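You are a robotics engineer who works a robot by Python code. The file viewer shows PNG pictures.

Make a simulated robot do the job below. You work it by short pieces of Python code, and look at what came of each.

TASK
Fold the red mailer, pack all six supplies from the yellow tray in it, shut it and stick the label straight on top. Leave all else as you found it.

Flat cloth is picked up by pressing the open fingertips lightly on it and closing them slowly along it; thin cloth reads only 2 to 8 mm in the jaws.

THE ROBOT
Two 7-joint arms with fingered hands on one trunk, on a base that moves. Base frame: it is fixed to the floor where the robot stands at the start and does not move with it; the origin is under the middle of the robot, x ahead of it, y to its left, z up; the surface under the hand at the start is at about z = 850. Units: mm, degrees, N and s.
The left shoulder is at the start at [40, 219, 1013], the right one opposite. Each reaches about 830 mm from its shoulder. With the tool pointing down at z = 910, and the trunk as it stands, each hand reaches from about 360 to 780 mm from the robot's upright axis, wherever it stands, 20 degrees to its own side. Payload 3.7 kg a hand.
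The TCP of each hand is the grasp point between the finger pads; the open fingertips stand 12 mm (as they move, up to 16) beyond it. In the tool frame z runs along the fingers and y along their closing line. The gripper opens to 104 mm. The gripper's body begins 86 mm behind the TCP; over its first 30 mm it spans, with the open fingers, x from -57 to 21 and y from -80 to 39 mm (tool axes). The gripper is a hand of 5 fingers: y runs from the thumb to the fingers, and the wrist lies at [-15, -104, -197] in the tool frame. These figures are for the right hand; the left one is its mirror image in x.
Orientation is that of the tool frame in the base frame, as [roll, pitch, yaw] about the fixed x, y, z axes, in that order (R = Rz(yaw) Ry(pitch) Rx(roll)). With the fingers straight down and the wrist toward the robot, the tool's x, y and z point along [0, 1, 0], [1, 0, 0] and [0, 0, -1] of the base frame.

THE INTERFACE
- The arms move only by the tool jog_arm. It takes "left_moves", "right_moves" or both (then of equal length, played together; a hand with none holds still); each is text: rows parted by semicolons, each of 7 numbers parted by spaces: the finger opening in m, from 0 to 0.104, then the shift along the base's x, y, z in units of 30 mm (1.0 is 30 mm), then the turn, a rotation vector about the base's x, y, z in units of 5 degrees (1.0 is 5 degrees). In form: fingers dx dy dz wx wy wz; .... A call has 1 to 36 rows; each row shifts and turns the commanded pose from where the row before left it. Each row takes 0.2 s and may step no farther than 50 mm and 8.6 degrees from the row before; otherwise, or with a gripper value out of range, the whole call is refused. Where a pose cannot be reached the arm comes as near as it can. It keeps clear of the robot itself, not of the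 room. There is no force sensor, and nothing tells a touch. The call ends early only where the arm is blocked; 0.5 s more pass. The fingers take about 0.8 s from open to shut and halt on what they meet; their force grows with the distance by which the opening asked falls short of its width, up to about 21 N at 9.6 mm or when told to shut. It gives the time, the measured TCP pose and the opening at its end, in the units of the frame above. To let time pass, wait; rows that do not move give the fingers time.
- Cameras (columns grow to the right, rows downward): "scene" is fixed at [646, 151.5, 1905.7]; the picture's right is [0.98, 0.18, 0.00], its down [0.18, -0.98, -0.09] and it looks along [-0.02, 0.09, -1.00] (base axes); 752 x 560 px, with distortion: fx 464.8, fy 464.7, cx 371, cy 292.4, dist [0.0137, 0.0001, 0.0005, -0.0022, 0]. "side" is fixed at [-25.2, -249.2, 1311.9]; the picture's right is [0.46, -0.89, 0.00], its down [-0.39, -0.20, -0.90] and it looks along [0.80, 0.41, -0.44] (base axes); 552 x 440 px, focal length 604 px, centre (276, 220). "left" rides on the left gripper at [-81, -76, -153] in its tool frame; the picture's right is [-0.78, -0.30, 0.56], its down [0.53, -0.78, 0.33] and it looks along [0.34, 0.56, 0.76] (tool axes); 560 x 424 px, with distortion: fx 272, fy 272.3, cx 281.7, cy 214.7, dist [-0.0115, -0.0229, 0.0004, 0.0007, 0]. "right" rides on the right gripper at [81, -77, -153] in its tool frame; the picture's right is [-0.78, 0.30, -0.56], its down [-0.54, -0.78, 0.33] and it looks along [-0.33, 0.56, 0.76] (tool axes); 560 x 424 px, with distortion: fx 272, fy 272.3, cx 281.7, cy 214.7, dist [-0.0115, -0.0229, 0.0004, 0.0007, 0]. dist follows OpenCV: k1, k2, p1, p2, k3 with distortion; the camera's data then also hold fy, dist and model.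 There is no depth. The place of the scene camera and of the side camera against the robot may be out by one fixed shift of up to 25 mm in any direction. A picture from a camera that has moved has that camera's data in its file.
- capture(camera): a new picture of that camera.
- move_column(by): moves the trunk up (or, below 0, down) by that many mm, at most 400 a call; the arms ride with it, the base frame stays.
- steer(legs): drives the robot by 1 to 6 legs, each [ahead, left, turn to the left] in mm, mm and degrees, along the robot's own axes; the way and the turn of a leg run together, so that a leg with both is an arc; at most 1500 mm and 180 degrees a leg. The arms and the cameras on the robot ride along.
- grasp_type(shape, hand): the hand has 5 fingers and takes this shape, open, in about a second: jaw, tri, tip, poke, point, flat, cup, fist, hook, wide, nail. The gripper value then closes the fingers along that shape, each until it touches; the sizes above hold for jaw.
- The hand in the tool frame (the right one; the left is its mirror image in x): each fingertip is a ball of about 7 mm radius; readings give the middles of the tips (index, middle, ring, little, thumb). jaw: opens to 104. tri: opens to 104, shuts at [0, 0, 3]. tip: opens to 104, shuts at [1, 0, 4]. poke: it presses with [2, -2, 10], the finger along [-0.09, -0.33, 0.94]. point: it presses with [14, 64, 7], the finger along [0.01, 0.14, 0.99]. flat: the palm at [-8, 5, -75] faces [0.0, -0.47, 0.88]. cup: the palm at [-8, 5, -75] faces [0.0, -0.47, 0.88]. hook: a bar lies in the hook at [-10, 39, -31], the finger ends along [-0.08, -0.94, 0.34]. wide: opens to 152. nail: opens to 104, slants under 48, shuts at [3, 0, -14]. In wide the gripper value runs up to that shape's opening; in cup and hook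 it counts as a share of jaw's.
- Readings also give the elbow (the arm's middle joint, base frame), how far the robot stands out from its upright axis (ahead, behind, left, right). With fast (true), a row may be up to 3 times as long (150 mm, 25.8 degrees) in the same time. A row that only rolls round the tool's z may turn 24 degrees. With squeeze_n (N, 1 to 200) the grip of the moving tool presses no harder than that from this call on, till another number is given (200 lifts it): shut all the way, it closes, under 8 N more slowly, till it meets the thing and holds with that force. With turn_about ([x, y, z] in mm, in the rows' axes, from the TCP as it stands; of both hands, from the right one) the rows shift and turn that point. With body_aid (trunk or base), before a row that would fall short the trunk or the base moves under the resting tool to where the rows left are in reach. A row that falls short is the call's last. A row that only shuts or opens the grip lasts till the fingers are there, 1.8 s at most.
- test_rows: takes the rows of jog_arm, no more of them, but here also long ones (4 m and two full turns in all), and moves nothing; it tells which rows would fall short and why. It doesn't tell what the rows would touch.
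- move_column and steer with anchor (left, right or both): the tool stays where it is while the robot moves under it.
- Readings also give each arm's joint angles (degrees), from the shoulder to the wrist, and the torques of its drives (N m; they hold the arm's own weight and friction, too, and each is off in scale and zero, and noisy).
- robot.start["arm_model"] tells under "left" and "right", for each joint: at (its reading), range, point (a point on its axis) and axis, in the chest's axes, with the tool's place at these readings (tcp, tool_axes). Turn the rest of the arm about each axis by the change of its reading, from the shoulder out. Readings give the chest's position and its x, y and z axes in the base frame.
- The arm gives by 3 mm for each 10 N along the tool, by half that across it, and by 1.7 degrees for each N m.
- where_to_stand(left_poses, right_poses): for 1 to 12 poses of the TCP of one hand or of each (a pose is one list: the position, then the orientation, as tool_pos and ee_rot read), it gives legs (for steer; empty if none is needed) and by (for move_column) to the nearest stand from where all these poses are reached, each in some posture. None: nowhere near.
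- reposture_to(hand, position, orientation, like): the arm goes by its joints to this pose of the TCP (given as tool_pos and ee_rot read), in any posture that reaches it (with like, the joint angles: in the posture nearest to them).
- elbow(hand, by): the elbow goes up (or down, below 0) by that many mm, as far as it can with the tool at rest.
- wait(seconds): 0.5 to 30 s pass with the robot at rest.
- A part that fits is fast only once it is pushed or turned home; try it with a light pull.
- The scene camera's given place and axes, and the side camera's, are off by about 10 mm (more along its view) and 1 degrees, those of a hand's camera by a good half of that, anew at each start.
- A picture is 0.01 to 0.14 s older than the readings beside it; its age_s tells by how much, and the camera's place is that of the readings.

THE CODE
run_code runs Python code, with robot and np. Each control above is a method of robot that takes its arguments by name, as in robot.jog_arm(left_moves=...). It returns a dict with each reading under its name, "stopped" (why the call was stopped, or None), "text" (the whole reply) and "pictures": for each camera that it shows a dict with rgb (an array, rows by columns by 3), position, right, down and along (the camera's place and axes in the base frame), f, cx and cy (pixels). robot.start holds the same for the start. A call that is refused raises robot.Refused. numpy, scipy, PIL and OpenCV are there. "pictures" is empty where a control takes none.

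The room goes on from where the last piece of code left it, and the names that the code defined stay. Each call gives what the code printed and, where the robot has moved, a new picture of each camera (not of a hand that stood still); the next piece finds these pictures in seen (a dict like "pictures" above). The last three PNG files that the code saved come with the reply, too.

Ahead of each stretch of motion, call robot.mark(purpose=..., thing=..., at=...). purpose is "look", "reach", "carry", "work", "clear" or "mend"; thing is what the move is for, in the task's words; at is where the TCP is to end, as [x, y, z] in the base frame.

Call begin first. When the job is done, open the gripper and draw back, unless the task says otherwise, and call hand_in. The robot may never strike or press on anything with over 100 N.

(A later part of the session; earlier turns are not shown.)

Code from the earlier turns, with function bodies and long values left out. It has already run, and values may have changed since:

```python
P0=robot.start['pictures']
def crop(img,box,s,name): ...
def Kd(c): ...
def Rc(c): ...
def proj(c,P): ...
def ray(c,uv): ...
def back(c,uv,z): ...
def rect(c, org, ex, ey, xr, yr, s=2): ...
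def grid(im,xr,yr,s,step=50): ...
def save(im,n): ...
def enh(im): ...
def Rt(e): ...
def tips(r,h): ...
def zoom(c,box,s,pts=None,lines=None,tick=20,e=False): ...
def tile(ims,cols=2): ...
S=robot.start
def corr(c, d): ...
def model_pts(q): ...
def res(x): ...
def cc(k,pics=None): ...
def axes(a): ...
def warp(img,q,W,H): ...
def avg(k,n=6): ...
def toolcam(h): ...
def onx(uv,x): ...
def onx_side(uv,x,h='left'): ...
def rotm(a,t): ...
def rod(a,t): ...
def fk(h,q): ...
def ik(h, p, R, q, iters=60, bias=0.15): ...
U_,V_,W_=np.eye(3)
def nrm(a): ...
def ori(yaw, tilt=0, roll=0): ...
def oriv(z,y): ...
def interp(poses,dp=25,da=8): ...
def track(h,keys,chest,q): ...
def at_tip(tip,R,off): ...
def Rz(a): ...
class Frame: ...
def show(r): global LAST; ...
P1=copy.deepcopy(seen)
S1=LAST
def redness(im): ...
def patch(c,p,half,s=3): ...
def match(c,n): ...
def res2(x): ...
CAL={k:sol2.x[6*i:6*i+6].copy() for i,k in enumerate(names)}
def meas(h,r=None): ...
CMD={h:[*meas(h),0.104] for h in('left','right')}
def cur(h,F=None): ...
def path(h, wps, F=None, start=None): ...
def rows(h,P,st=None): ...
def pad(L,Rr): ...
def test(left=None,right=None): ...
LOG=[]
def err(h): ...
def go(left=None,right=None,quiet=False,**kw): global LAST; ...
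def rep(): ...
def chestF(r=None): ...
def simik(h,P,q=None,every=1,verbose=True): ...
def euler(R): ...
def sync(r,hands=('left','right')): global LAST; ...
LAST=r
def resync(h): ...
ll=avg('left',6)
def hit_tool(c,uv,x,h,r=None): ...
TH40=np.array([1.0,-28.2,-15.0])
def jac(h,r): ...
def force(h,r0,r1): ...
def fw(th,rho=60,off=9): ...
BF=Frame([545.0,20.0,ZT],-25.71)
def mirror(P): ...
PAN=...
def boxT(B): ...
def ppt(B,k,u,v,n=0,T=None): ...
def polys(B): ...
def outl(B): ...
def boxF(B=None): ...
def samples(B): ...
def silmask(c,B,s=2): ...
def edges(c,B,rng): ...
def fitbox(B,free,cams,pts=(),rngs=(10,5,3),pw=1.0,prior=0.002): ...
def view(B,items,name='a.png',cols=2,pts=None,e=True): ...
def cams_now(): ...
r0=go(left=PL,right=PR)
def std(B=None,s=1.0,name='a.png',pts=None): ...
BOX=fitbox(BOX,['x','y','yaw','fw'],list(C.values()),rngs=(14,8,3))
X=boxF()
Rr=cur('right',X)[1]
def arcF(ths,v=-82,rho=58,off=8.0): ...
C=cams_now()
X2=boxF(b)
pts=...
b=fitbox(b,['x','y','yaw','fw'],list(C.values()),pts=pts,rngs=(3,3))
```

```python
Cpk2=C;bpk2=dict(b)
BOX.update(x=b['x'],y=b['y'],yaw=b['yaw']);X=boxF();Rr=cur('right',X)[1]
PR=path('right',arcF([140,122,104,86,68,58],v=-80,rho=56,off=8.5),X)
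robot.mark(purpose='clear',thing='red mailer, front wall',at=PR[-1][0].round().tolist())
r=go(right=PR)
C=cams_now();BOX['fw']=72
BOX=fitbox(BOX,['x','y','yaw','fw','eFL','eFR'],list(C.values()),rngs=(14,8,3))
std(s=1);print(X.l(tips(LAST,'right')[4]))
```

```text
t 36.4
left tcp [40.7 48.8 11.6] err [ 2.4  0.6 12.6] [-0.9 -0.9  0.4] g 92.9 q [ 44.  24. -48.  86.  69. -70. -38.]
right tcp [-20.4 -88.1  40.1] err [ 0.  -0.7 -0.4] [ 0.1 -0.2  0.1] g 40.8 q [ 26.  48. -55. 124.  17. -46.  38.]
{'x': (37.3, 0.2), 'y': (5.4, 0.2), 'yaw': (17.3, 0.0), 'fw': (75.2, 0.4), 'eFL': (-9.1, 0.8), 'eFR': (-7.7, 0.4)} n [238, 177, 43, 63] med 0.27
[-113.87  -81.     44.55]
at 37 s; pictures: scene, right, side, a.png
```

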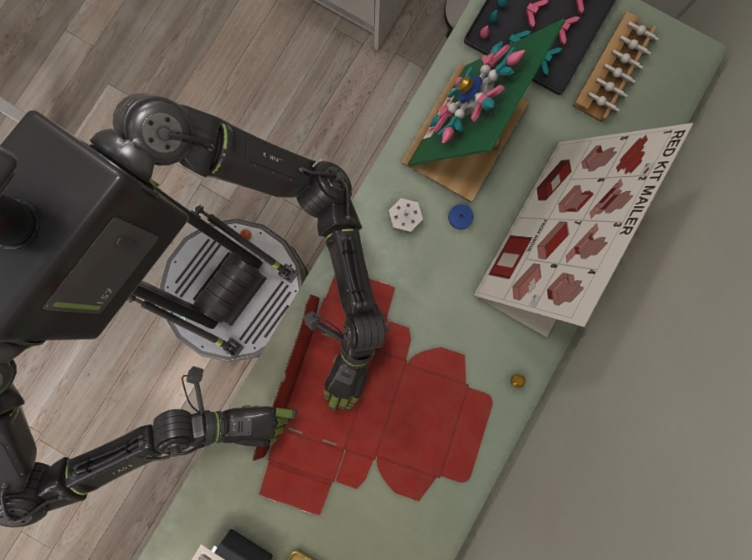

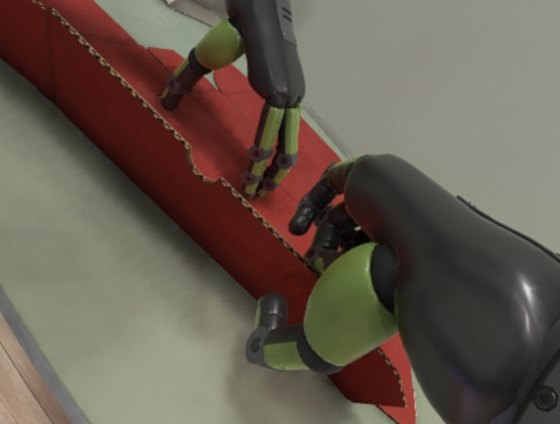

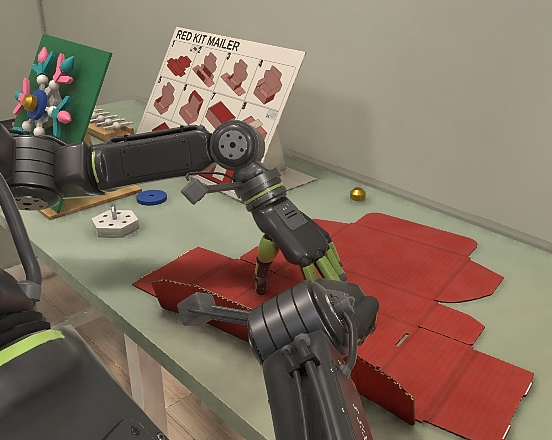

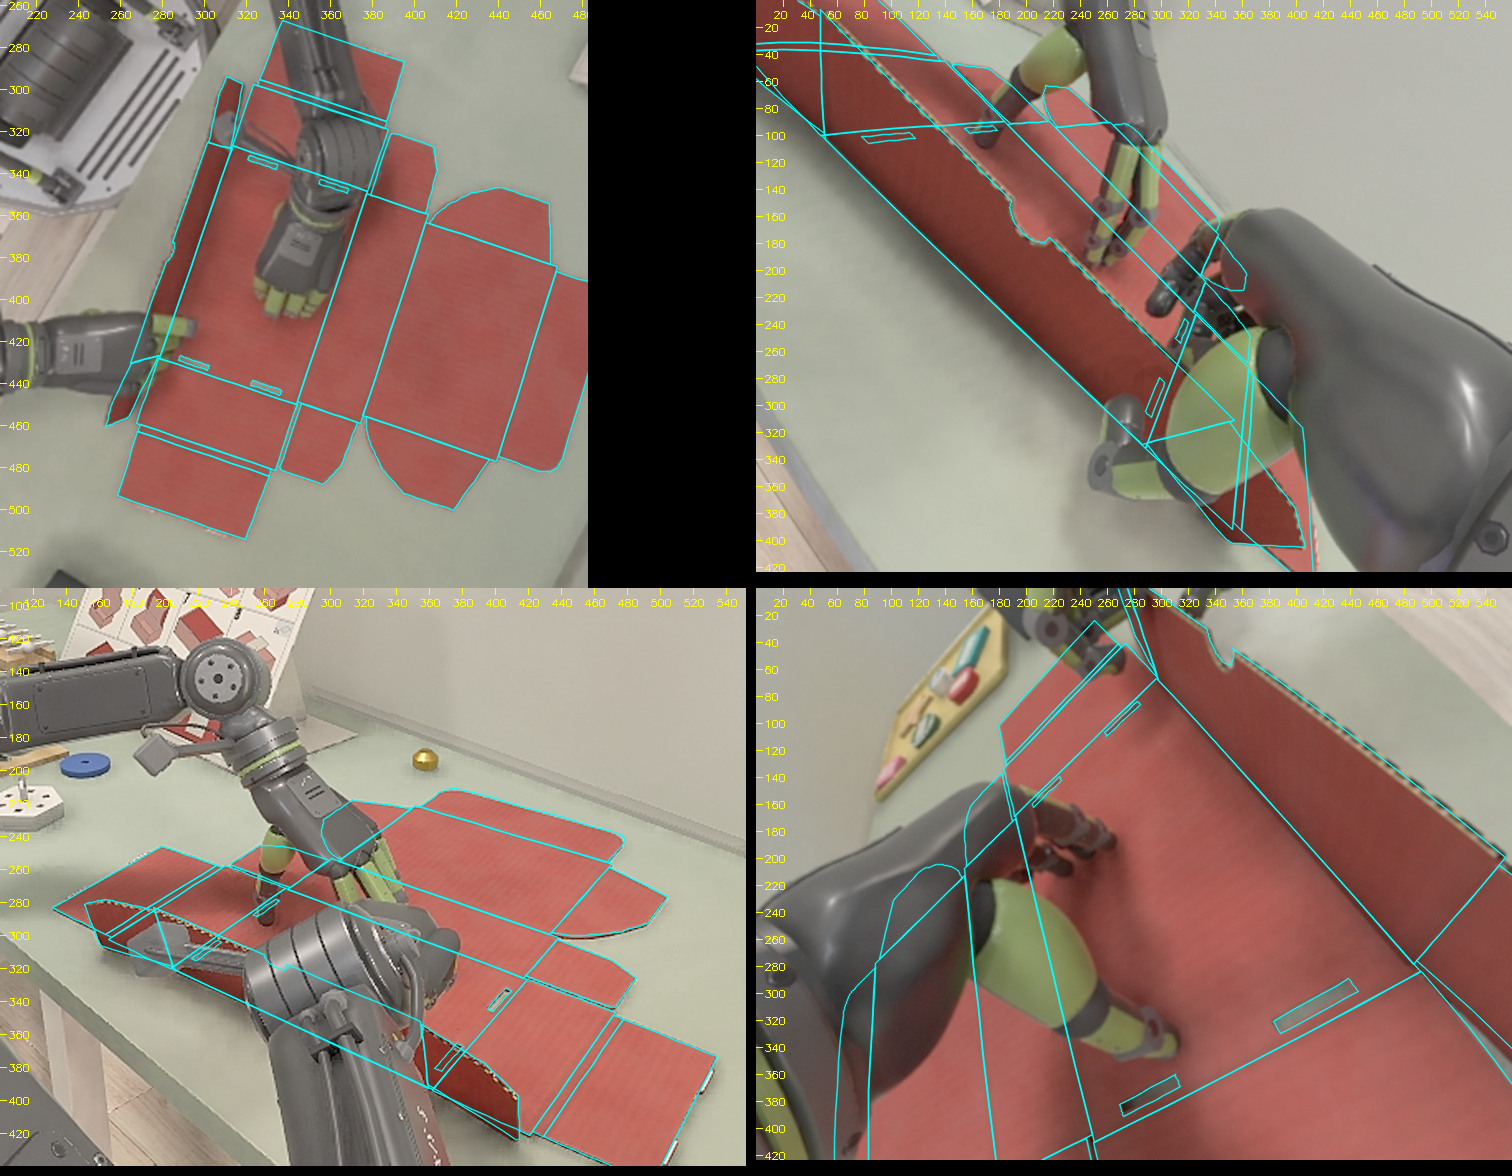

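```python
rp=LOG[-2]
for n,uv,x in [('MCP',(150,50),14),('PIP',(156,123),14),('DIP',(187,131),11),('tip',(204,130),1),('thIP',(272,81),9),('thtip',(252,93),1),('thMCP',(255,37),3),('midPIP',(186,113),-2),('midDIP',(215,92),-2)]:
    print(n,hit_tool(Cpk2['left'],uv,x,'right',rp))
def tri(obs):
    A=np.zeros((3,3));b=np.zeros(3)
    for c,uv in obs:
        d=ray(c,uv)[0];M=np.eye(3)-np.outer(d,d);A+=M;b+=M@c['position']
    p=np.linalg.solve(A,b);return p,[round(float(np.linalg.norm(proj(c,p)-uv)),1) for c,uv in obs]
cl=corr(ll,CAL['left']);cr=corr(P0['right'],CAL['right'])
f=lambda x,y:(40+x/6-.5,y/6-.5);g=lambda x,y:(290+x/7-.5,300+y/7-.5)
for n,a,b_ in [('bottom near',(910,322),(132,652)),('top near',(712,50),(437,718)),('top far',(432,412),(668,205)),('label far corner',(484,310),(682,372))]:
    p,e=tri([(cl,f(*a)),(cr,g(*b_))]);print(n,BF.l(p),e)
print('bottom far',BF.l(back(cl,[f(672,596)],850)))
c1=corr(P1['right'],CAL['right']);h_=lambda x,y:(270+x/5-.5,150+y/5-.5)
for z in (930,940):print(z,BF.l(back(c1,[h_(208,1115),h_(372,1170)],z)),BF.l(back(cr,[g(682,372),g(905,660)],z)))
print('tray',BF.l(back(c1,[h_(77,585),h_(205,65)],862)))
```

```text
MCP [ 14.    33.52 -78.05]
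PIP [ 14.    57.09 -41.3 ]
DIP [ 11.    42.7  -23.39]
tip [  1.    30.26 -11.82]
thIP [  9.   -36.96 -17.16]
thtip [  1.   -19.98 -14.55]
thMCP [  3.   -38.98 -49.48]
midPIP [ -2.    34.46 -29.44]
midDIP [ -2.     6.62 -30.41]
bottom near [  45.23 -364.03   -1.49] [0.2, 0.3]
top near [  35.41 -355.28   77.4 ] [5.0, 7.2]
top far [ 151.34 -360.06   69.79] [0.1, 0.1]
label far corner [ 126.71 -376.31   72.48] [0.7, 0.9]
bottom far [[ 147.76 -347.36    0.  ]]
930 [[  11.37 -380.26   80.  ]
 [  17.42 -455.14   80.  ]] [[ 121.27 -369.1    80.  ]
 [ 127.15 -443.24   80.  ]]
940 [[   9.84 -371.9    90.  ]
 [  15.72 -444.83   90.  ]] [[ 112.08 -359.05   90.  ]
 [ 117.72 -430.     90.  ]]
tray [[ 179.63 -310.54   12.  ]
 [ 471.05 -283.16   12.  ]]
at 37 s; pictures: none, as the robot has not moved
```

```python
ZT=850.0
def boxT(B):
    R=BF.R@Rz(B['yaw'])@rod(V_,np.radians(B['ry']))@rod(U_,np.radians(B['rx'])); T={'base':(R,BF.w([B['x'],B['y'],1.5+B['z']]))}
    for k,(par,poly,hp,ha) in PAN.items():
        if par is None: continue
        Rp,tp=T[par]; Ri=rod(np.array([*ha,0.]),np.radians(B[k])); h=np.array([*hp,0.])
        T[k]=(Rp@Ri,tp+Rp@(h-Ri@h))
    return T
def chain(pts,rs,name,step=7):
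    o=[]
    for i in range(len(pts)-1):
        a,b=np.array(pts[i],float),np.array(pts[i+1],float);n=max(1,int(np.linalg.norm(b-a)//step))
        for j in range(n): o.append((*(a+(b-a)*j/n),rs[i]+(rs[i+1]-rs[i])*j/n,f'{name}{i}'))
    o.append((*pts[-1],rs[-1],name+'tip'));return o
def lerp(a,b,t): return np.array(a,float)*(1-t)+np.array(b,float)*t
def hand_spheres(shape,g):
    o=[]
    for x,dy in((7,0),(-11,6),(-28,2),(-43,-6)): o+=chain([(x*.7-4,-45,-125),(x,20+dy,-88)],[17,15],'palm',10)
    o+=chain([(-15,-55,-134),(-15,-104,-197)],[30,36],'wrist',12)+[(-15,-104,-197,48,'wristm')]
    o+=chain([(15,-85,-170),(75,-85,-165)],[9,9],'stalk',10)+[(85,-81,-161,24,'cam')]
    t=np.clip((104-g)/64,0,1.63)
    if shape=='nail':
        s=np.clip((104-g)/56,0,1); hw=g/2+7
        ix=[(9,29,-83),lerp((5,42,-38),(5,55,-45),s)-[0,max(0,40-g)*.3,0],lerp((3,hw-6,-12),(3,hw+13,-25),s),(1.3,hw-1,3.9-18.2*s)]
        thb=[(0,-33,-98),lerp((0,-45,-53),(0,-hw-16,-58),s),lerp((0,-hw+7,-17),(0,-hw-20,-25),s),(0.5,-hw-1,2.6-17.6*s)]
        oth=[[(-10,38,-80),(-10,33,-32),(-10,7,-31),(-9.5,-3.5,-47)],[(-27,33,-82),(-26,28,-38),(-25,3,-38),(-25,-6.5,-54)],[(-43,24,-85),(-40,20,-48),(-38,0,-47),(-36,-8,-60)]]
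    else:
        hw=g/2+7
        ix=[(9,29,-83),lerp((7,42,-38),(7,39.5,-36),t),lerp((6,52,-12),(6,34.3,-11.3),t),(6,hw,3.6)]
        thb=[(0,-33,-98),lerp((0,-45,-53),(0,-42,-53.5),t),lerp((0,-52,-17),(0,-37,-18),t),(0,-hw-.5,2.8)]
        oth=[[(-10,38,-82),lerp((-10,60,-37),(-10,52,-35),t),lerp((-11,61,-12),(-11,40,-9),t),(-11,hw,3.9)],[(-27,33,-82),lerp((-27,56,-41),(-27,50,-39),t),lerp((-28,60,-16),(-28,40,-13),t),(-27.6,hw+1,0)],[(-43,24,-85),lerp((-43,44,-53),(-43,38,-50),t),lerp((-43,52,-33),(-43,35,-28),t),(-43,hw*.87+6,-19+4*t)]]
    o+=chain(ix,[11,9.5,8.5,7],'ix')+chain(thb,[16,11,10,7.5],'th')
    for n,f in zip(('mid','ring','lit'),oth): o+=chain(f,[11,9.5,8.5,7],n)
    return np.array([s[:4] for s in o],float),[s[4] for s in o]
def hs_world(h,shape,pose):
    p,R,g=pose;Sp,nm=hand_spheres(shape,g*1000);Q=Sp[:,:3]*([-1,1,1] if h=='left' else 1)
    return Q@R.T+p,Sp[:,3],nm
def polydist(Q,poly):
    P=np.array(poly,float);A=P;Bq=np.roll(P,-1,0);d=Bq-A
    t=np.clip(((Q[:,None,:2]-A)*d).sum(-1)/(d*d).sum(-1),0,1);e=np.linalg.norm(Q[:,None,:2]-(A+t[...,None]*d),axis=-1).min(1)
    y=Q[:,1:2];x=Q[:,0:1]
    cr=((A[:,1]>y)!=(Bq[:,1]>y))&(x<d[:,0]*(y-A[:,1])/np.where(d[:,1]==0,1e-9,d[:,1])+A[:,0]);e[cr.sum(1)%2==1]=0
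    return np.hypot(e,np.maximum(np.abs(Q[:,2])-1.5,0))
OBST={'disp':(Frame(BF.w([100,-410,0]),BF.a+7),(-95,56),(-56,56),74),'hex':(Frame(BF.w([-53,433,0]),BF.a),(-42,42),(-42,42),50),'card':(Frame(BF.w([280,590,0]),BF.a+5.7),(-115,100),(-215,215),260),'sample':(Frame(BF.w([-55,690,0]),BF.a+5.7),(-100,100),(-150,150),260)}
def clear(h,shape,pose,B,other=None,thr=8,skip=()):
    Q,r,nm=hs_world(h,shape,pose);T=boxT(B);res_={}
    def add(k,d):
        d=np.where([n in skip for n in nm],999,d);i=int(np.argmin(d))
        if d[i]<thr: res_[k]=(round(float(d[i])),nm[i])
    for k in PAN:
        R,t=T[k];add(k,polydist((Q-t)@R,PAN[k][1])-r)
    L=BF.l(Q);e=np.maximum(-133.5-0.107*L[:,1]-L[:,0],0);add('table',np.hypot(e,np.maximum(L[:,2],0))-r+np.where(e==0,np.minimum(L[:,2],0),0))
    add('wall',468-0.08*L[:,1]-L[:,0]-r)
    for k,(F,ur,vr,H) in OBST.items():
        q=F.l(Q);d=np.linalg.norm(np.maximum(np.maximum(np.array([ur[0],vr[0],0])-q,q-np.array([ur[1],vr[1],H])),0),axis=1)-r;add(k,d-10)
    if other is not None:
        Q2,r2,n2=hs_world(*other);D=np.linalg.norm(Q[:,None]-Q2,axis=-1)-r[:,None]-r2;add('other',D.min(1)-5)
    return res_
def dragpath(h,B0_,B1_,n):
    p,R,g=cur(h,boxF(B0_));out=[]
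    for i in range(1,n+1):
        t=i/n;t=t*t*(3-2*t)*.5+t*.5
        b={k:B0_[k]+(B1_[k]-B0_[k])*t for k in('x','y','yaw')};F=boxF(b);out.append((F.w(p),F.R@R,g/1000))
    return out
BT=dict(BOX);BT.update(x=-15,y=40,yaw=-25)
XT=boxF(BT);X=boxF()
PLd=dragpath('left',BOX,BT,12);PL=[tuple(CMD['left'])]*2+PLd
pr=cur('right')[0]
PR=path('right',[(pr+[-4,0,55],None,None,28)])
st=(BF.l(PR[-1][0]),BF.R.T@PR[-1][1],40)
PR+=path('right',[(BF.l(XT.w([150,-200,105])),BF.R.T@XT.R@ori(65,22),40,22)],start=st)
PL,PR=pad(PL,PR)
for i in range(len(PL)):
    t=max(0,(i-1))/12;t=min(1,t);t=t*t*(3-2*t)*.5+t*.5;b=dict(BOX);b.update({k:BOX[k]+(BT[k]-BOX[k])*t for k in('x','y','yaw')})
    print(i,clear('right','nail',PR[i],b,('left','jaw',PL[i])))
simik('left',PL,every=6);simik('right',PR,every=4);t=test(left=PL,right=PR)
```

```text
0 {}
1 {}
2 {}
3 {}
4 {}
5 {}
6 {}
7 {}
8 {}
9 {}
10 {}
11 {}
12 {}
13 {}
0 [38. 48. -1.] [ 45.  24. -52.  83.  71. -67. -39.] 0.0 0.0 [-198.  336.  172.] [ 30. 153. 196.]
6 [30. 60. -1.] [ 53.  27. -63.  77.  88. -69. -58.] 0.0 0.0 [-177.  346.  206.] [ 52. 163. 196.]
12 [16. 70. -1.] [ 60.  24. -72.  68. 100. -78. -82.] 0.0 0.0 [-155.  332.  231.] [ 77. 156. 196.]
13 [14. 71. -1.] [ 61.  24. -73.  68. 101. -79. -85.] 0.0 0.0 [-153.  330.  233.] [ 79. 154. 196.]
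0 [-22. -87.  68.] [ 29.  49. -54. 128.  21. -50.  38.] 0.0 0.0 [-294. -448.  183.] [-150. -195.  218.]
4 [   2. -138.  100.] [ 35.  59. -52. 125.  37. -41.  30.] 0.0 0.0 [-300. -484.  234.] [-123. -251.  247.]
8 [  36. -205.  105.] [ 43.  68. -58. 114.  66. -26.   6.] 0.0 0.0 [-312. -509.  281.] [ -85. -326.  249.]
12 [  36. -205.  105.] [ 43.  68. -58. 114.  66. -26.   5.] 0.0 0.0 [-312. -508.  281.] [ -85. -326.  249.]
13 [  36. -205.  105.] [ 43.  68. -58. 114.  66. -26.   5.] 0.0 0.0 [-312. -508.  281.] [ -85. -326.  249.]
14 rows: every row is in reach
left fingertips at the last pose, as now bent (base frame): [[538.0, 50.0, 846.0], [545.0, 34.0, 846.0], [556.0, 21.0, 849.0], [567.0, 11.0, 868.0], [637.0, 113.0, 848.0]]
right fingertips at the last pose, as now bent (base frame): [[508.0, -174.0, 978.0], [471.0, -194.0, 997.0], [469.0, -211.0, 1003.0], [468.0, -223.0, 1009.0], [458.0, -187.0, 958.0]]
at 39 s; pictures: scene, left, side
```

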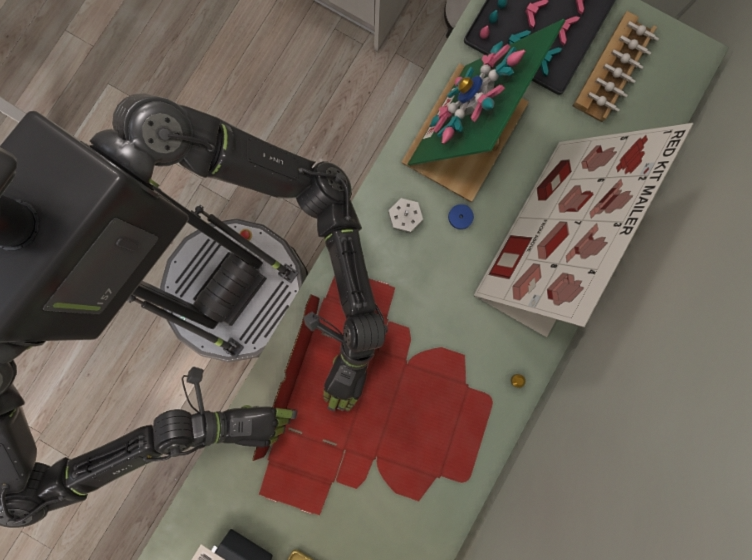

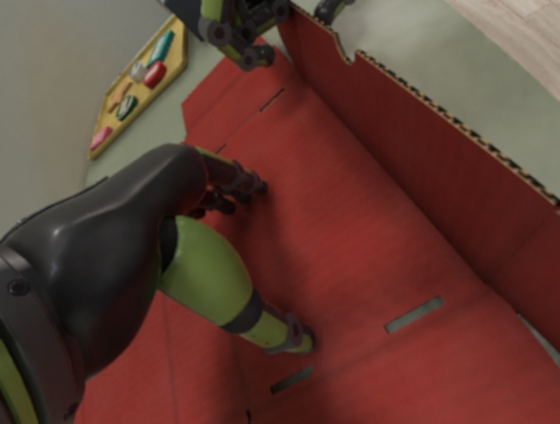

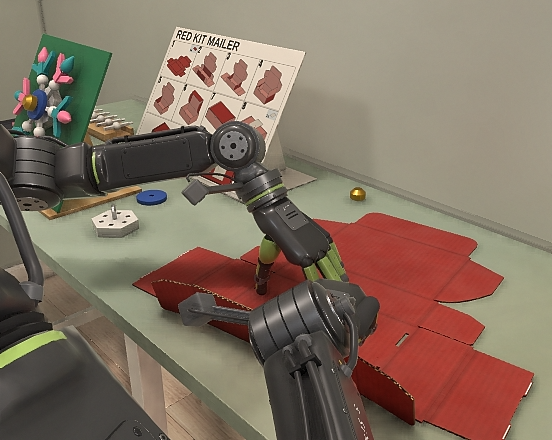

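```python
def rollv(a): return rod(np.array([0,-1.,0]),np.radians(a))
IXO=np.array([1.3,58,3.9])
def stepA(B,ths,yaw1=100,dl=22):
    X=boxF(B);out=[]
    for th_ in ths:
        f=th_ if th_<20 else .4*th_+12; Fv=231*(f+8*np.cos(np.radians(th_)))/107
        b=dict(B);b.update(bw=th_,lid=max(0,Fv*39/215-4*np.cos(np.radians(th_))),dR=Fv*27/138)
        p=X.l(ppt(b,'dR',187,-134,-9));t=th_/92
        R=rollv((th_+b['lid'])-dl*min(1,th_/60))@ori(50+(yaw1-50)*t,15+10*min(1,th_/30))
        out.append(((X.w(at_tip(p,R,TH40)),X.R@R,0.04),b))
    return out
def stepB(B,ths,v=-100):
    X=boxF(B);out=[]
    for th_ in ths:
        b=dict(B);b.update(bw=th_,lid=min(0,108-th_))
        p=X.l(ppt(b,'bw',77.2+58,v,-8.5))
        R=rollv(min(th_,108)-90-7)@ori(99,np.interp(th_,[35,70,140],[-3,8,8]))
        out.append(((X.w(at_tip(p,R,IXO)),X.R@R,0.104),b))
    return out
holdB=(XT.w([-48,42,12]),XT.R@ori(-90),0.104)
print(clear('left','jaw',holdB,BT))
A=stepA(BT,[12,25,40,55,70,82,92])
for P,b in A: print(round(b['bw']),round(b['lid']),round(b['dR']),clear('right','nail',P,b,('left','jaw',holdB)),clear('left','jaw',holdB,b,skip=('ixtip','thtip','midtip','ringtip','ix2','th2','mid2','ring2')))
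o=simik('right',[a[0] for a in A],q=[43,68,-58,114,66,-26,5])
Bp=stepB(BT,[35,50,65,80,95,110,125,140])
for P,b in Bp: print(round(b['bw']),round(b['lid']),clear('right','nail',P,b,('left','jaw',holdB)),clear('left','jaw',holdB,b,skip=('ixtip','thtip','midtip','ringtip','ix2','th2','mid2','ring2')))
o=simik('right',[a[0] for a in Bp],q=[43,48,-58,80,66,-56,-30])
```

```text
{'base': (-2, 'midtip'), 'table': (1, 'midtip')}
12 4 8 {'lid': (1, 'ixtip'), 'dR': (-3, 'th2')} {}
25 8 12 {'lid': (5, 'ixtip'), 'dR': (-3, 'th1')} {}
40 10 14 {'lid': (7, 'ixtip'), 'dR': (-3, 'th1')} {}
55 13 16 {'dR': (-4, 'th1')} {}
70 15 18 {'dR': (-5, 'th1')} {}
82 17 19 {'dR': (-6, 'th1')} {}
92 19 20 {'dR': (-6, 'th1')} {}
0 [ 124. -145.   21.] [ 35.  41. -53.  96.  22. -30.  23.] 0.0 0.0 [-260. -417.  173.] [ -33. -231.  155.]
1 [ 112. -138.   54.] [ 30.  44. -51. 102.  11. -22.  20.] 0.0 0.0 [-281. -430.  172.] [ -60. -237.  156.]
2 [  93. -126.   81.] [ 29.  48. -52. 109.   4. -18.  14.] 0.0 0.0 [-290. -444.  181.] [ -83. -237.  166.]
3 [  67. -113.   99.] [ 30.  50. -55. 115.  -2. -20.   8.] 0.0 0.0 [-294. -454.  191.] [-108. -228.  177.]
4 [ 38. -99. 108.] [ 28.  51. -58. 122. -13. -23.  -1.] 0.0 0.0 [-303. -457.  189.] [-142. -212.  176.]
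5 [ 15. -88. 108.] [ 25.  50. -61. 125. -23. -28. -10.] 0.0 0.0 [-312. -453.  180.] [-173. -195.  166.]
6 [ -3. -80. 104.] [ 22.  49. -64. 127. -33. -32. -18.] 0.0 0.0 [-319. -447.  168.] [-198. -180.  151.]
35 0 {'bw': (0, 'ix2'), 'lid': (-1, 'ix2'), 'eBR': (7, 'ix2'), 'dR': (0, 'ix1'), 'table': (3, 'lit1'), 'disp': (-14, 'wristm')} {}
50 0 {'bw': (0, 'ix2'), 'lid': (0, 'ix2'), 'eBR': (6, 'ix2'), 'dR': (0, 'ix2')} {}
65 0 {'bw': (0, 'ix2'), 'lid': (0, 'ix2'), 'eBR': (5, 'ix2'), 'dR': (0, 'ix2')} {}
80 0 {'bw': (0, 'ix2'), 'lid': (0, 'ix2'), 'eBR': (4, 'ix2'), 'dR': (0, 'ix2')} {}
95 0 {'bw': (0, 'ix2'), 'lid': (0, 'ix2'), 'eBR': (4, 'ix2'), 'dR': (0, 'ix2')} {}
110 -2 {'bw': (0, 'ixtip'), 'lid': (0, 'ix2'), 'eBR': (5, 'ix2'), 'dR': (0, 'ix2')} {'lid': (6, 'wristm'), 'dL': (0, 'wristm')}
125 -17 {'bw': (0, 'ixtip'), 'lid': (3, 'ix2'), 'eBR': (7, 'ix2'), 'dR': (3, 'ix2')} {'lid': (-3, 'wristm'), 'tuck': (-1, 'wristm'), 'dL': (-10, 'wristm')}
140 -32 {'bw': (0, 'ixtip'), 'lid': (5, 'ix2'), 'dR': (5, 'ix2')} {'lid': (-16, 'wrist0'), 'tuck': (-9, 'wrist0'), 'dL': (-21, 'wrist0')}
0 [  46. -162.   22.] [  59.   18.  -48.   21.  111. -110.  -51.] 52.3 2.8 [-142. -303.  227.] [ 135. -327.  132.]
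1 [  36. -157.   34.] [  61.   19.  -52.   22.  112. -101.  -60.] 0.0 0.0 [-139. -305.  233.] [ 139. -323.  143.]
2 [  24. -152.   43.] [ 50.  34. -48.  62. 110. -83. -49.] 0.0 0.0 [-196. -385.  206.] [  88. -316.  181.]
3 [  13. -146.   50.] [ 44.  42. -47.  83. 102. -71. -46.] 0.0 0.0 [-229. -420.  205.] [  38. -298.  213.]
4 [   1. -141.   55.] [ 42.  48. -49. 100.  90. -61. -40.] 0.0 0.0 [-252. -444.  212.] [ -15. -273.  235.]
5 [ -12. -135.   57.] [ 39.  52. -51. 113.  73. -54. -33.] 0.0 0.0 [-270. -459.  217.] [ -66. -250.  241.]
6 [ -25. -128.   52.] [ 37.  52. -52. 115.  71. -53. -30.] 0.0 0.0 [-275. -461.  214.] [ -79. -244.  236.]
7 [ -37. -123.   43.] [ 36.  52. -52. 117.  68. -52. -28.] 0.0 0.0 [-281. -461.  211.] [ -90. -238.  227.]
at 39 s; pictures: none, as the robot has not moved
```

```python
BT=dict(BOX);BT.update(x=-15,y=60,yaw=-33);XT=boxF(BT)
Bp=stepB(BT,[35,50]);o=simik('right',[a[0] for a in Bp],q=[43,48,-58,80,96,-76,-50])
for P,b in Bp: print(clear('right','nail',P,b))
PL=[tuple(CMD['left'])]*2+dragpath('left',BOX,BT,13)
PR=path('right',[(pr+[-4,0,55],None,None,28)])
st=(BF.l(PR[-1][0]),BF.R.T@PR[-1][1],40)
PR+=path('right',[(BF.l(XT.w([165,-150,95])),BF.R.T@XT.R@ori(50,15),40,9.5)],start=st)
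t=test(left=PL,right=PR)
assert 'every row is in reach' in t
robot.mark(purpose='carry',thing='red mailer, turn the lid side into reach',at=PL[-1][0].round().tolist())
r=go(left=PL,right=PR)
C=cams_now();BOX.update(x=BT['x'],y=BT['y'],yaw=BT['yaw'])
std(s=0.9)
```

```text
0 [  17. -148.   22.] [  61.   12.  -45.    4.  109. -108.  -59.] 8.8 0.2 [-130. -270.  234.] [ 122. -329.   97.]
1 [   8. -142.   34.] [  68.    7.  -42.    2.  101. -105.  -71.] 44.5 12.5 [-114. -246.  266.] [ 153. -288.  151.]
{'bw': (0, 'ix2'), 'lid': (-1, 'ix2'), 'eBR': (7, 'ix2'), 'dR': (0, 'ix1'), 'table': (3, 'lit1'), 'disp': (-31, 'wristm')}
{'bw': (0, 'ix2'), 'lid': (0, 'ix2'), 'eBR': (6, 'ix2'), 'dR': (0, 'ix2')}
15 rows: every row is in reach
left fingertips at the last pose, as now bent (base frame): [[545.0, 70.0, 846.0], [551.0, 54.0, 845.0], [559.0, 39.0, 849.0], [568.0, 27.0, 868.0], [653.0, 118.0, 848.0]]
right fingertips at the last pose, as now bent (base frame): [[537.0, -140.0, 966.0], [498.0, -145.0, 989.0], [490.0, -160.0, 996.0], [486.0, -170.0, 1003.0], [484.0, -132.0, 952.0]]
t 45.0
left tcp [21.3 81.3 13.4] err [ 2.8 -5.3 14.4] [-1.2 -0.4  0.6] g 91.7 q [ 54.  19. -52.  65.  87. -95. -92.]
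right tcp [  41.  -154.8   96. ] err [-0.7  0.8  1. ] [ 0.2 -0.   0.1] g 40.8 q [ 35.  48. -47. 122.  25. -64.  44.]
at 45 s; pictures: scene, right, left, side, a.png
```

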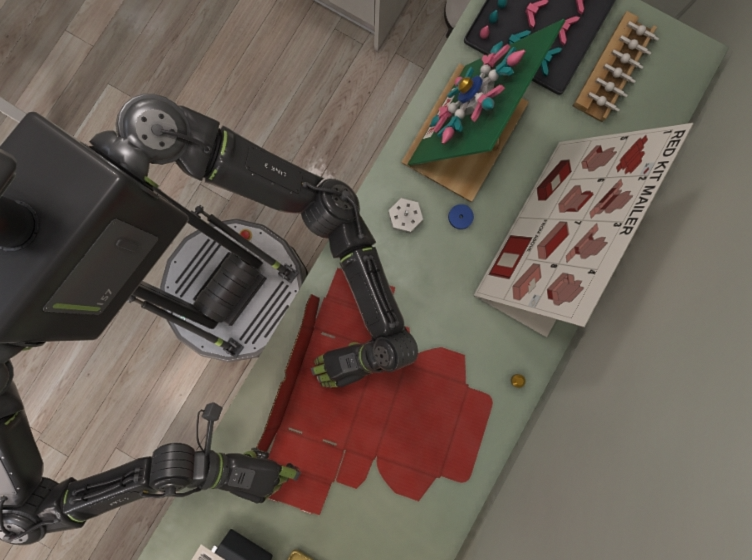

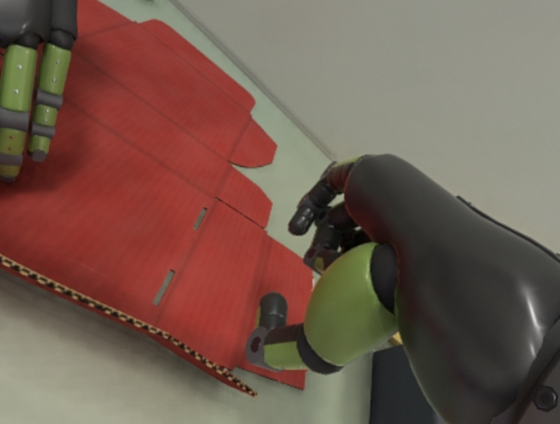

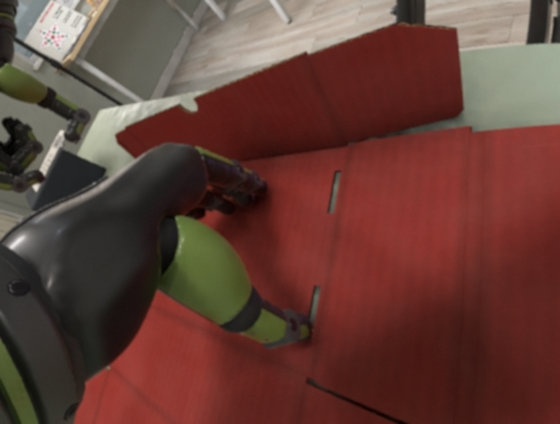

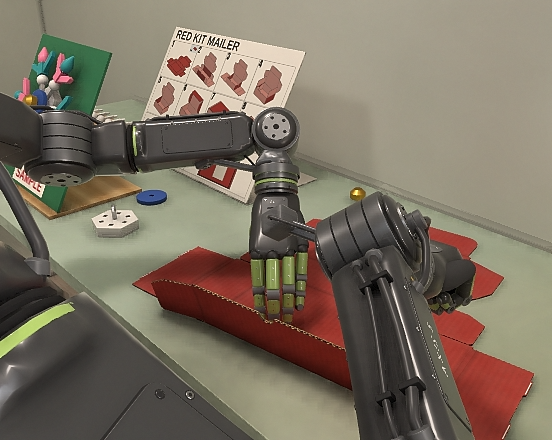

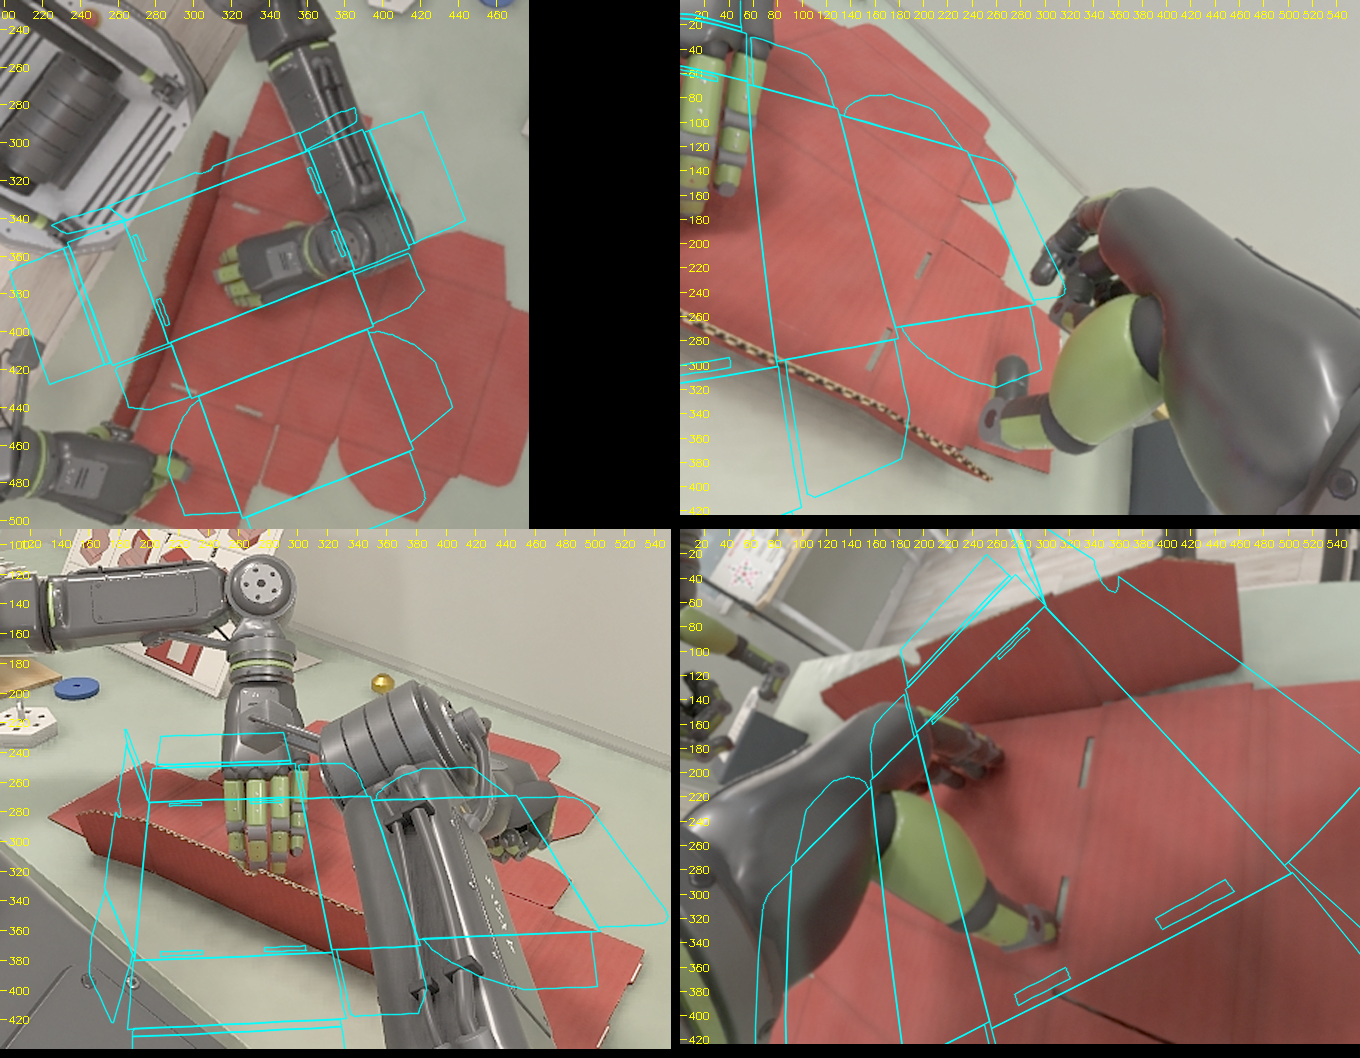

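```python
BOX.update(x=37.3,y=5.4,yaw=17.3)
BOX=fitbox(BOX,['x','y','yaw','fw','eFL','eFR'],list(C.values()),rngs=(6,3))
X=boxF();print(X.l(tips(LAST,'left')),LAST['left_fingertips'])
print(LAST['left_joint torques'])
# gravity model: point masses along the arm, fitted on the free-air readings of both arms
def gcols(h,r):
    c,Rch=chestF(r);p,R,pts,ax=fk(h,r[h+'_joint angles']);g=np.array([0,0,9.81])
    ms=[(3,pts[3]),(4,(pts[3]+pts[5])/2),(7,p+R@[0,-50,-125])]
    return np.array([[ (ax[j]@np.cross((q-pts[j])/1000,g)) if j<n else 0 for j in range(7)] for n,q in ms]).T
FREE=[('left',S),('left',S1),('left',LOG[0]),('left',r0),('right',S),('right',S1),('right',LOG[0]),('right',LOG[1]),('right',LOG[2]),('right',r0),('right',LAST)]
A_=np.vstack([gcols(h,r) for h,r in FREE]);y_=np.concatenate([r[h+'_joint torques'] for h,r in FREE])
GM,*_=np.linalg.lstsq(A_,y_,rcond=None);print(GM);print((y_-A_@GM).reshape(-1,7))
OFF={h:np.mean([np.array(r[h+'_joint torques'])-gcols(h,r)@GM for hh,r in FREE if hh==h],0) for h in('left','right')}
def F(h,r=None):
    r=LAST if r is None else r
    d=np.array(r[h+'_joint torques'])-gcols(h,r)@GM-OFF[h];Jv,Jw=jac(h,r);return np.linalg.lstsq(Jv.T,d,rcond=None)[0].round(1)
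for r in LOG: print(r['clock'],F('left',r),F('right',r))
```

```text
{'x': (37.3, 0.2), 'y': (5.6, 0.2), 'yaw': (17.3, 0.0), 'fw': (75.1, 0.4), 'eFL': (-8.9, 0.8), 'eFR': (-9.4, 0.3)} n [197, 118, 52, 123] med 0.33
[[-44.53  47.38  10.82]
 [-35.5   34.77  10.19]
 [-25.2   19.11  14.83]
 [-12.82   9.46  34.54]
 [ 48.9  106.7    9.58]] [[-6.1, 59.2, 3.2], [9.4, 59.2, 4.1], [28.2, 60.0, -0.2], [43.6, 55.8, -19.7], [0.1, -51.3, 3.2]]
[4.63, 5.66, -2.76, -1.88, -2.68, -1.09, -0.11]
[1.46 2.08 0.65]
[[ 0.87  0.84  0.5   0.8  -0.21  0.41  0.07]
 [ 0.36  0.58  0.82  0.98 -0.11  0.32  0.07]
 [ 0.05  0.77  0.87  1.11  0.12  0.33  0.07]
 [ 0.02  0.95  0.82  1.4   0.1   0.51  0.09]
 [-2.54  0.54 -1.26 -0.64 -0.61  0.01  0.1 ]
 [-2.53  0.4  -1.66 -0.21 -0.5   0.03  0.11]
 [ 0.53  1.33 -0.77  2.2  -0.41  0.24  0.02]
 [ 0.14  1.05 -0.61  1.72 -0.46  0.31  0.08]
 [-0.11  0.58 -1.18  1.75 -0.44  0.22 -0.07]
 [-0.55  1.22 -1.26  2.12 -0.5   0.39  0.05]
 [-1.26  1.14 -1.6   0.92 -0.57  0.31 -0.06]]
15.6 [-0.5  0.1  0.1] [ 0.1 -1.2  3.1]
17.4 [  0.3  -0.4 -10.9] [ 0.7 -0.7  1.8]
21.2 [-0.8 -0.7 -9.1] [-0.2  0.3  1.5]
23.4 [-0.9  0.4  0.5] [-2.4 -1.6  2.9]
24.7 [  0.5  -1.  -10.6] [-0.5  0.   1.5]
25.6 [  1.8  -3.3 -20.8] [-1.8 -0.   1.2]
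28.5 [ -0.9  -2.4 -20. ] [ 1.3  0.1 -1.2]
30.3 [ -0.7  -1.1 -20.4] [ 1.   1.4 -0.2]
31.5 [ -2.    0.1 -20.5] [-2.2 -2.4  1.7]
33.5 [ -6.3   1.5 -17.7] [ 13.6   7.2 -11.6]
34.4 [ -5.1  -2.6 -17.9] [ 33.   14.3 -36.2]
36.4 [  3.   -3.8 -22.4] [-0.4  0.9 -0.1]
45.0 [ -1.9   5.6 -23.6] [-0.  -0.2 -0.8]
at 45 s; pictures: none, as the robot has not moved
```

```python
OFF['right']=np.mean([np.array(r['right_joint torques'])-gcols('right',r)@GM for hh,r in FREE[6:]],0)
CMD['left'][0]=CMD['left'][0]+BF.R@np.array([0,1.0,-1.0])
def arcpose(B,icr,a):
    X=boxF(B);c=BF.l(X.w([*icr,0]));p=np.array([B['x'],B['y'],0]);q=c+Rz(a)@(p-c)
    b=dict(B);b.update(x=q[0],y=q[1],yaw=B['yaw']+a);return b
X=boxF();pl=cur('left',X)[0];print(pl)
tow=(np.array([-65,-38,21.]),ori(-87.3))
PL=path('left',[(pl+[0,0,26],None,None,26),((-48,-30,23),ori(-89),104,25),(tow[0],tow[1],104,10)],X)
n0=len(PL);BS=[BOX]*n0
for a in np.arange(-3,-47,-3.6):
    b=arcpose(BOX,(72,118),a);Fb=boxF(b);PL.append((Fb.w(tow[0]),Fb.R@tow[1],0.104));BS.append(b)
print({k:round(b[k],1) for k in('x','y','yaw')})
for P,b in zip(PL,BS): print(clear('left','jaw',P,b,('right','nail',tuple(CMD['right'])),thr=4),end=' ')
simik('left',PL,every=5);t=test(left=PL)
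```

```text
[ 6.39 83.84 -2.  ]
{'x': np.float64(-49.1), 'y': np.float64(71.2), 'yaw': np.float64(-28.9)}
{} {} {} {} {} {} {} {} {} {} {} {} {} {} {} {} {} {} {} {} {} {} {} 0 [18. 88. 24.] [ 63.  23. -70.  66. 102. -87. -91.] 0.0 0.0 [-146.  328.  244.] [ 94. 161. 221.]
5 [ 6. -2. 23.] [ 59.  25. -72.  87.  83. -60. -37.] 0.0 0.0 [-161.  337.  224.] [ 16. 103. 221.]
10 [-23. -45.  21.] [ 57.  23. -76.  97.  63. -56.  -5.] 0.0 0.0 [-162.  325.  213.] [-40.  59. 218.]
15 [-76.  -7.  21.] [ 55.  31. -76. 104.  76. -59. -26.] 0.0 0.0 [-181.  364.  215.] [-59.  97. 218.]
20 [-114.   45.   21.] [ 55.  38. -75. 108.  89. -64. -49.] 0.0 0.0 [-200.  400.  226.] [-66. 139. 218.]
22 [-124.   69.   21.] [ 55.  41. -75. 109.  93. -68. -58.] 0.0 0.0 [-208.  412.  231.] [-65. 156. 218.]
23 rows: every row is in reach
left fingertips at the last pose, as now bent (base frame): [[413.0, 105.0, 869.0], [424.0, 92.0, 868.0], [433.0, 78.0, 872.0], [445.0, 68.0, 891.0], [503.0, 169.0, 869.0]]
at 47 s; pictures: scene, side
```

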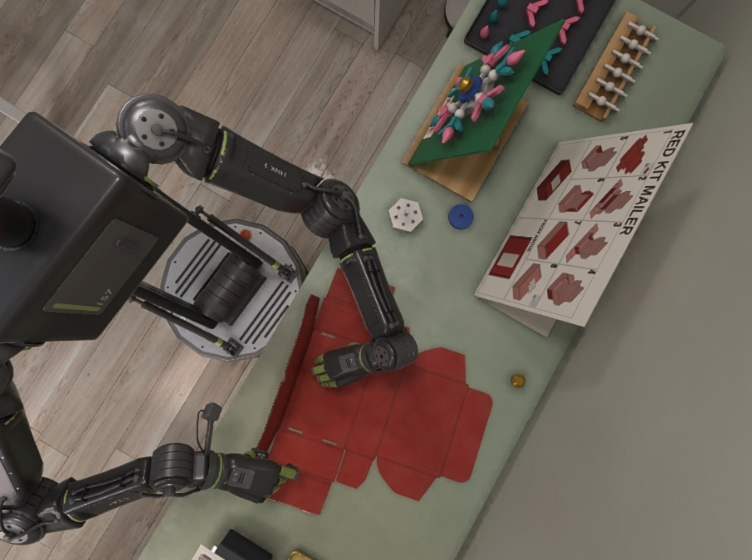

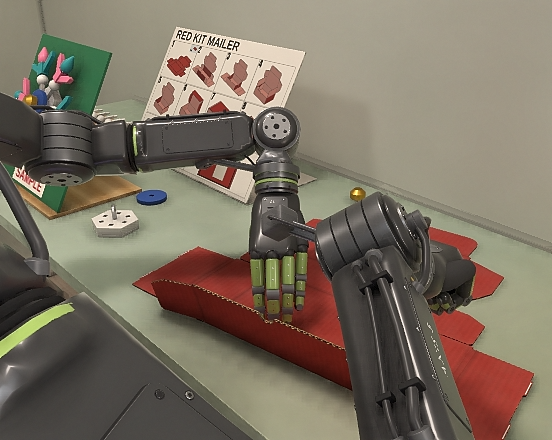

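```python
robot.mark(purpose='mend',thing='red mailer, tow the lid side into reach',at=PL[-1][0].round().tolist())
r=go(left=PL[:n0+7])
C=cams_now();b=dict(BS[n0+6])
b=fitbox(b,['x','y','yaw'],[C['scene']],rngs=(14,10,5,3))
b=fitbox(b,['x','y','yaw','fw'],list(C.values()),rngs=(5,3))
print({k:round(BS[n0+6][k],1) for k in('x','y','yaw')});std(b,s=0.8)
```

```text
t 51.2
left tcp [-84.4   3.2  21.4] err [0.4 0.8 0.4] [-0.1 -0.1 -0.1] g 102.9 q [ 40.  27. -56. 107.  69. -75. -35.]
right tcp [  42.3 -155.    94.8] err [ 0.6  0.7 -0.2] [0.2 0.1 0.1] g 40.8 q [ 36.  49. -48. 122.  25. -64.  45.]
{'x': (-24.9, 0.2), 'y': (32.3, 0.3), 'yaw': (2.5, 0.1)} n [215] med 0.17
{'x': (-24.6, 0.2), 'y': (32.2, 0.2), 'yaw': (2.5, 0.0), 'fw': (73.2, 0.4)} n [214, 72, 28, 134] med 0.28
{'x': np.float64(-15.5), 'y': np.float64(31.8), 'yaw': np.float64(-7.3)}
at 51 s; pictures: scene, left, side, a.png
```

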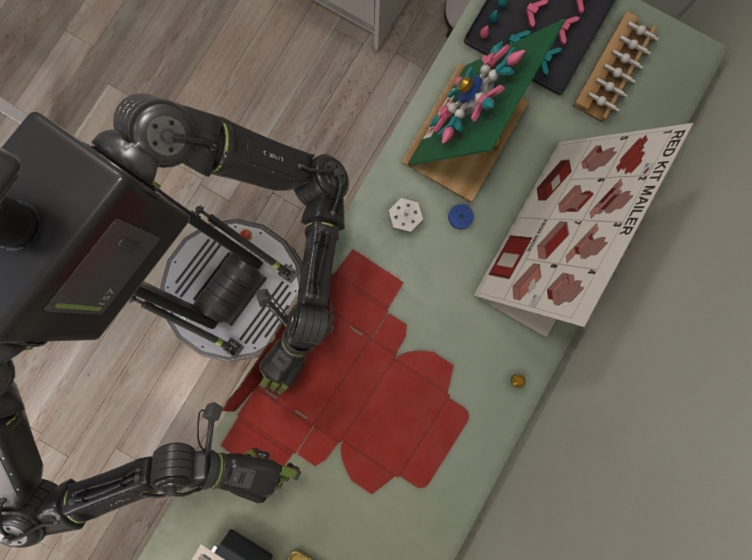

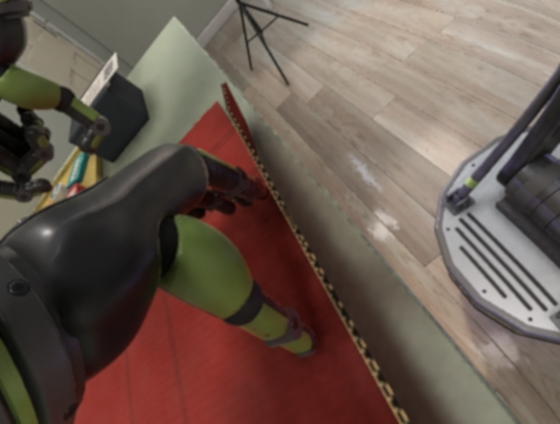

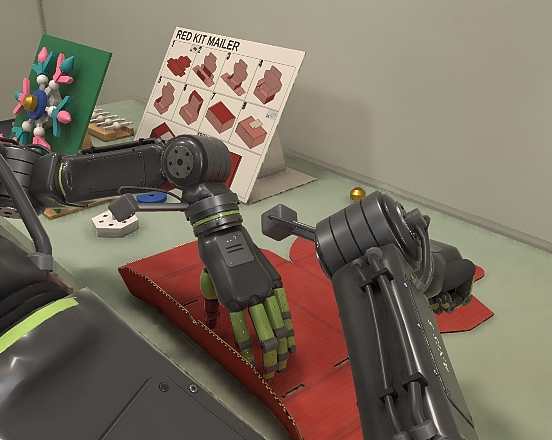

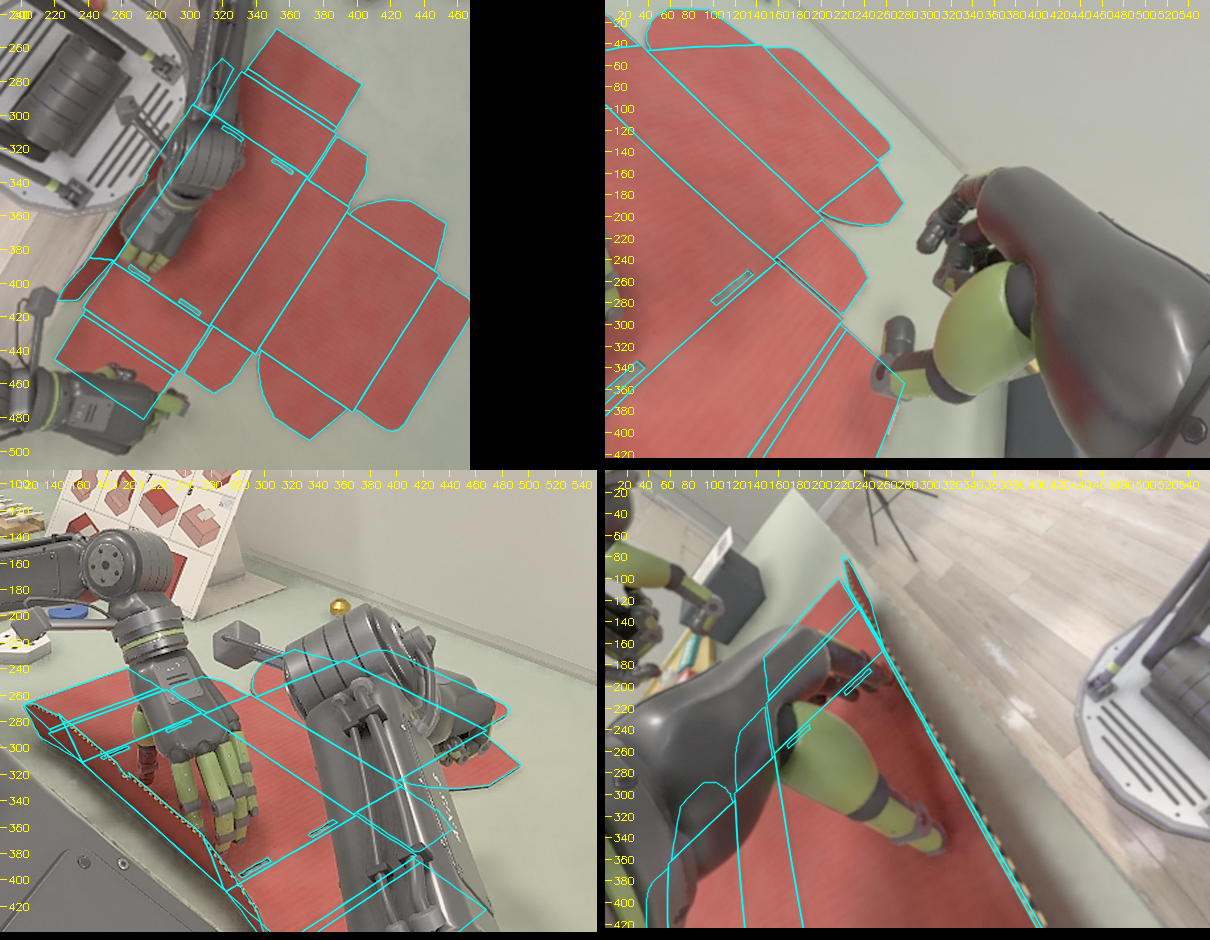

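```python
BOX.update(x=b['x'],y=b['y'],yaw=b['yaw']);X=boxF()
IXL=np.array([-5.8,58.3,3.0])
p=BF.l(tips(LAST,'left')[0]);print(X.l(tips(LAST,'left')[[0,4]]))
pl,Rl,_=cur('left');p=pl+Rl@IXL;wps=[]
for i in range(8):
    d=np.radians(136-3*i);p=p+12*np.array([np.cos(d),np.sin(d),0]);R=Rz(-1.6*(i+1))@Rl
    wps.append((at_tip(p,R,IXL),R,104,20))
PL=path('left',wps)
r=go(left=PL)
C=cams_now();b=dict(BOX);b.update(x=-50,y=75,yaw=-13)
b=fitbox(b,['x','y','yaw'],[C['scene']],rngs=(14,10,5,3))
b=fitbox(b,['x','y','yaw','fw'],list(C.values()),rngs=(5,3))
std(b,s=0.8);print(boxF(b).l(tips(LAST,'left')[[0,4]]))
```

```text
[[-73.76 -79.5   17.58]
 [-53.13  33.2   20.  ]]
t 53.3
left tcp [-128.4   78.7   22.2] err [-0.7  2.4  1.2] [-0.1 -0.1  0.3] g 100.5 q [ 36.  39. -53. 114.  81. -78. -50.]
right tcp [  42.2 -154.6   94.9] err [ 0.6  1.1 -0.1] [0.2 0.1 0.1] g 40.8 q [ 36.  49. -48. 122.  25. -64.  45.]
{'x': (-68.8, 0.2), 'y': (64.5, 0.3), 'yaw': (-8.8, 0.1)} n [226] med 0.17
{'x': (-68.1, 0.2), 'y': (63.9, 0.2), 'yaw': (-8.7, 0.0), 'fw': (71.7, 0.4)} n [226, 98, 26, 124] med 0.3
[[-76.65 -50.11  20.39]
 [-52.7   64.82  20.8 ]]
at 53 s; pictures: scene, left, side, a.png
```

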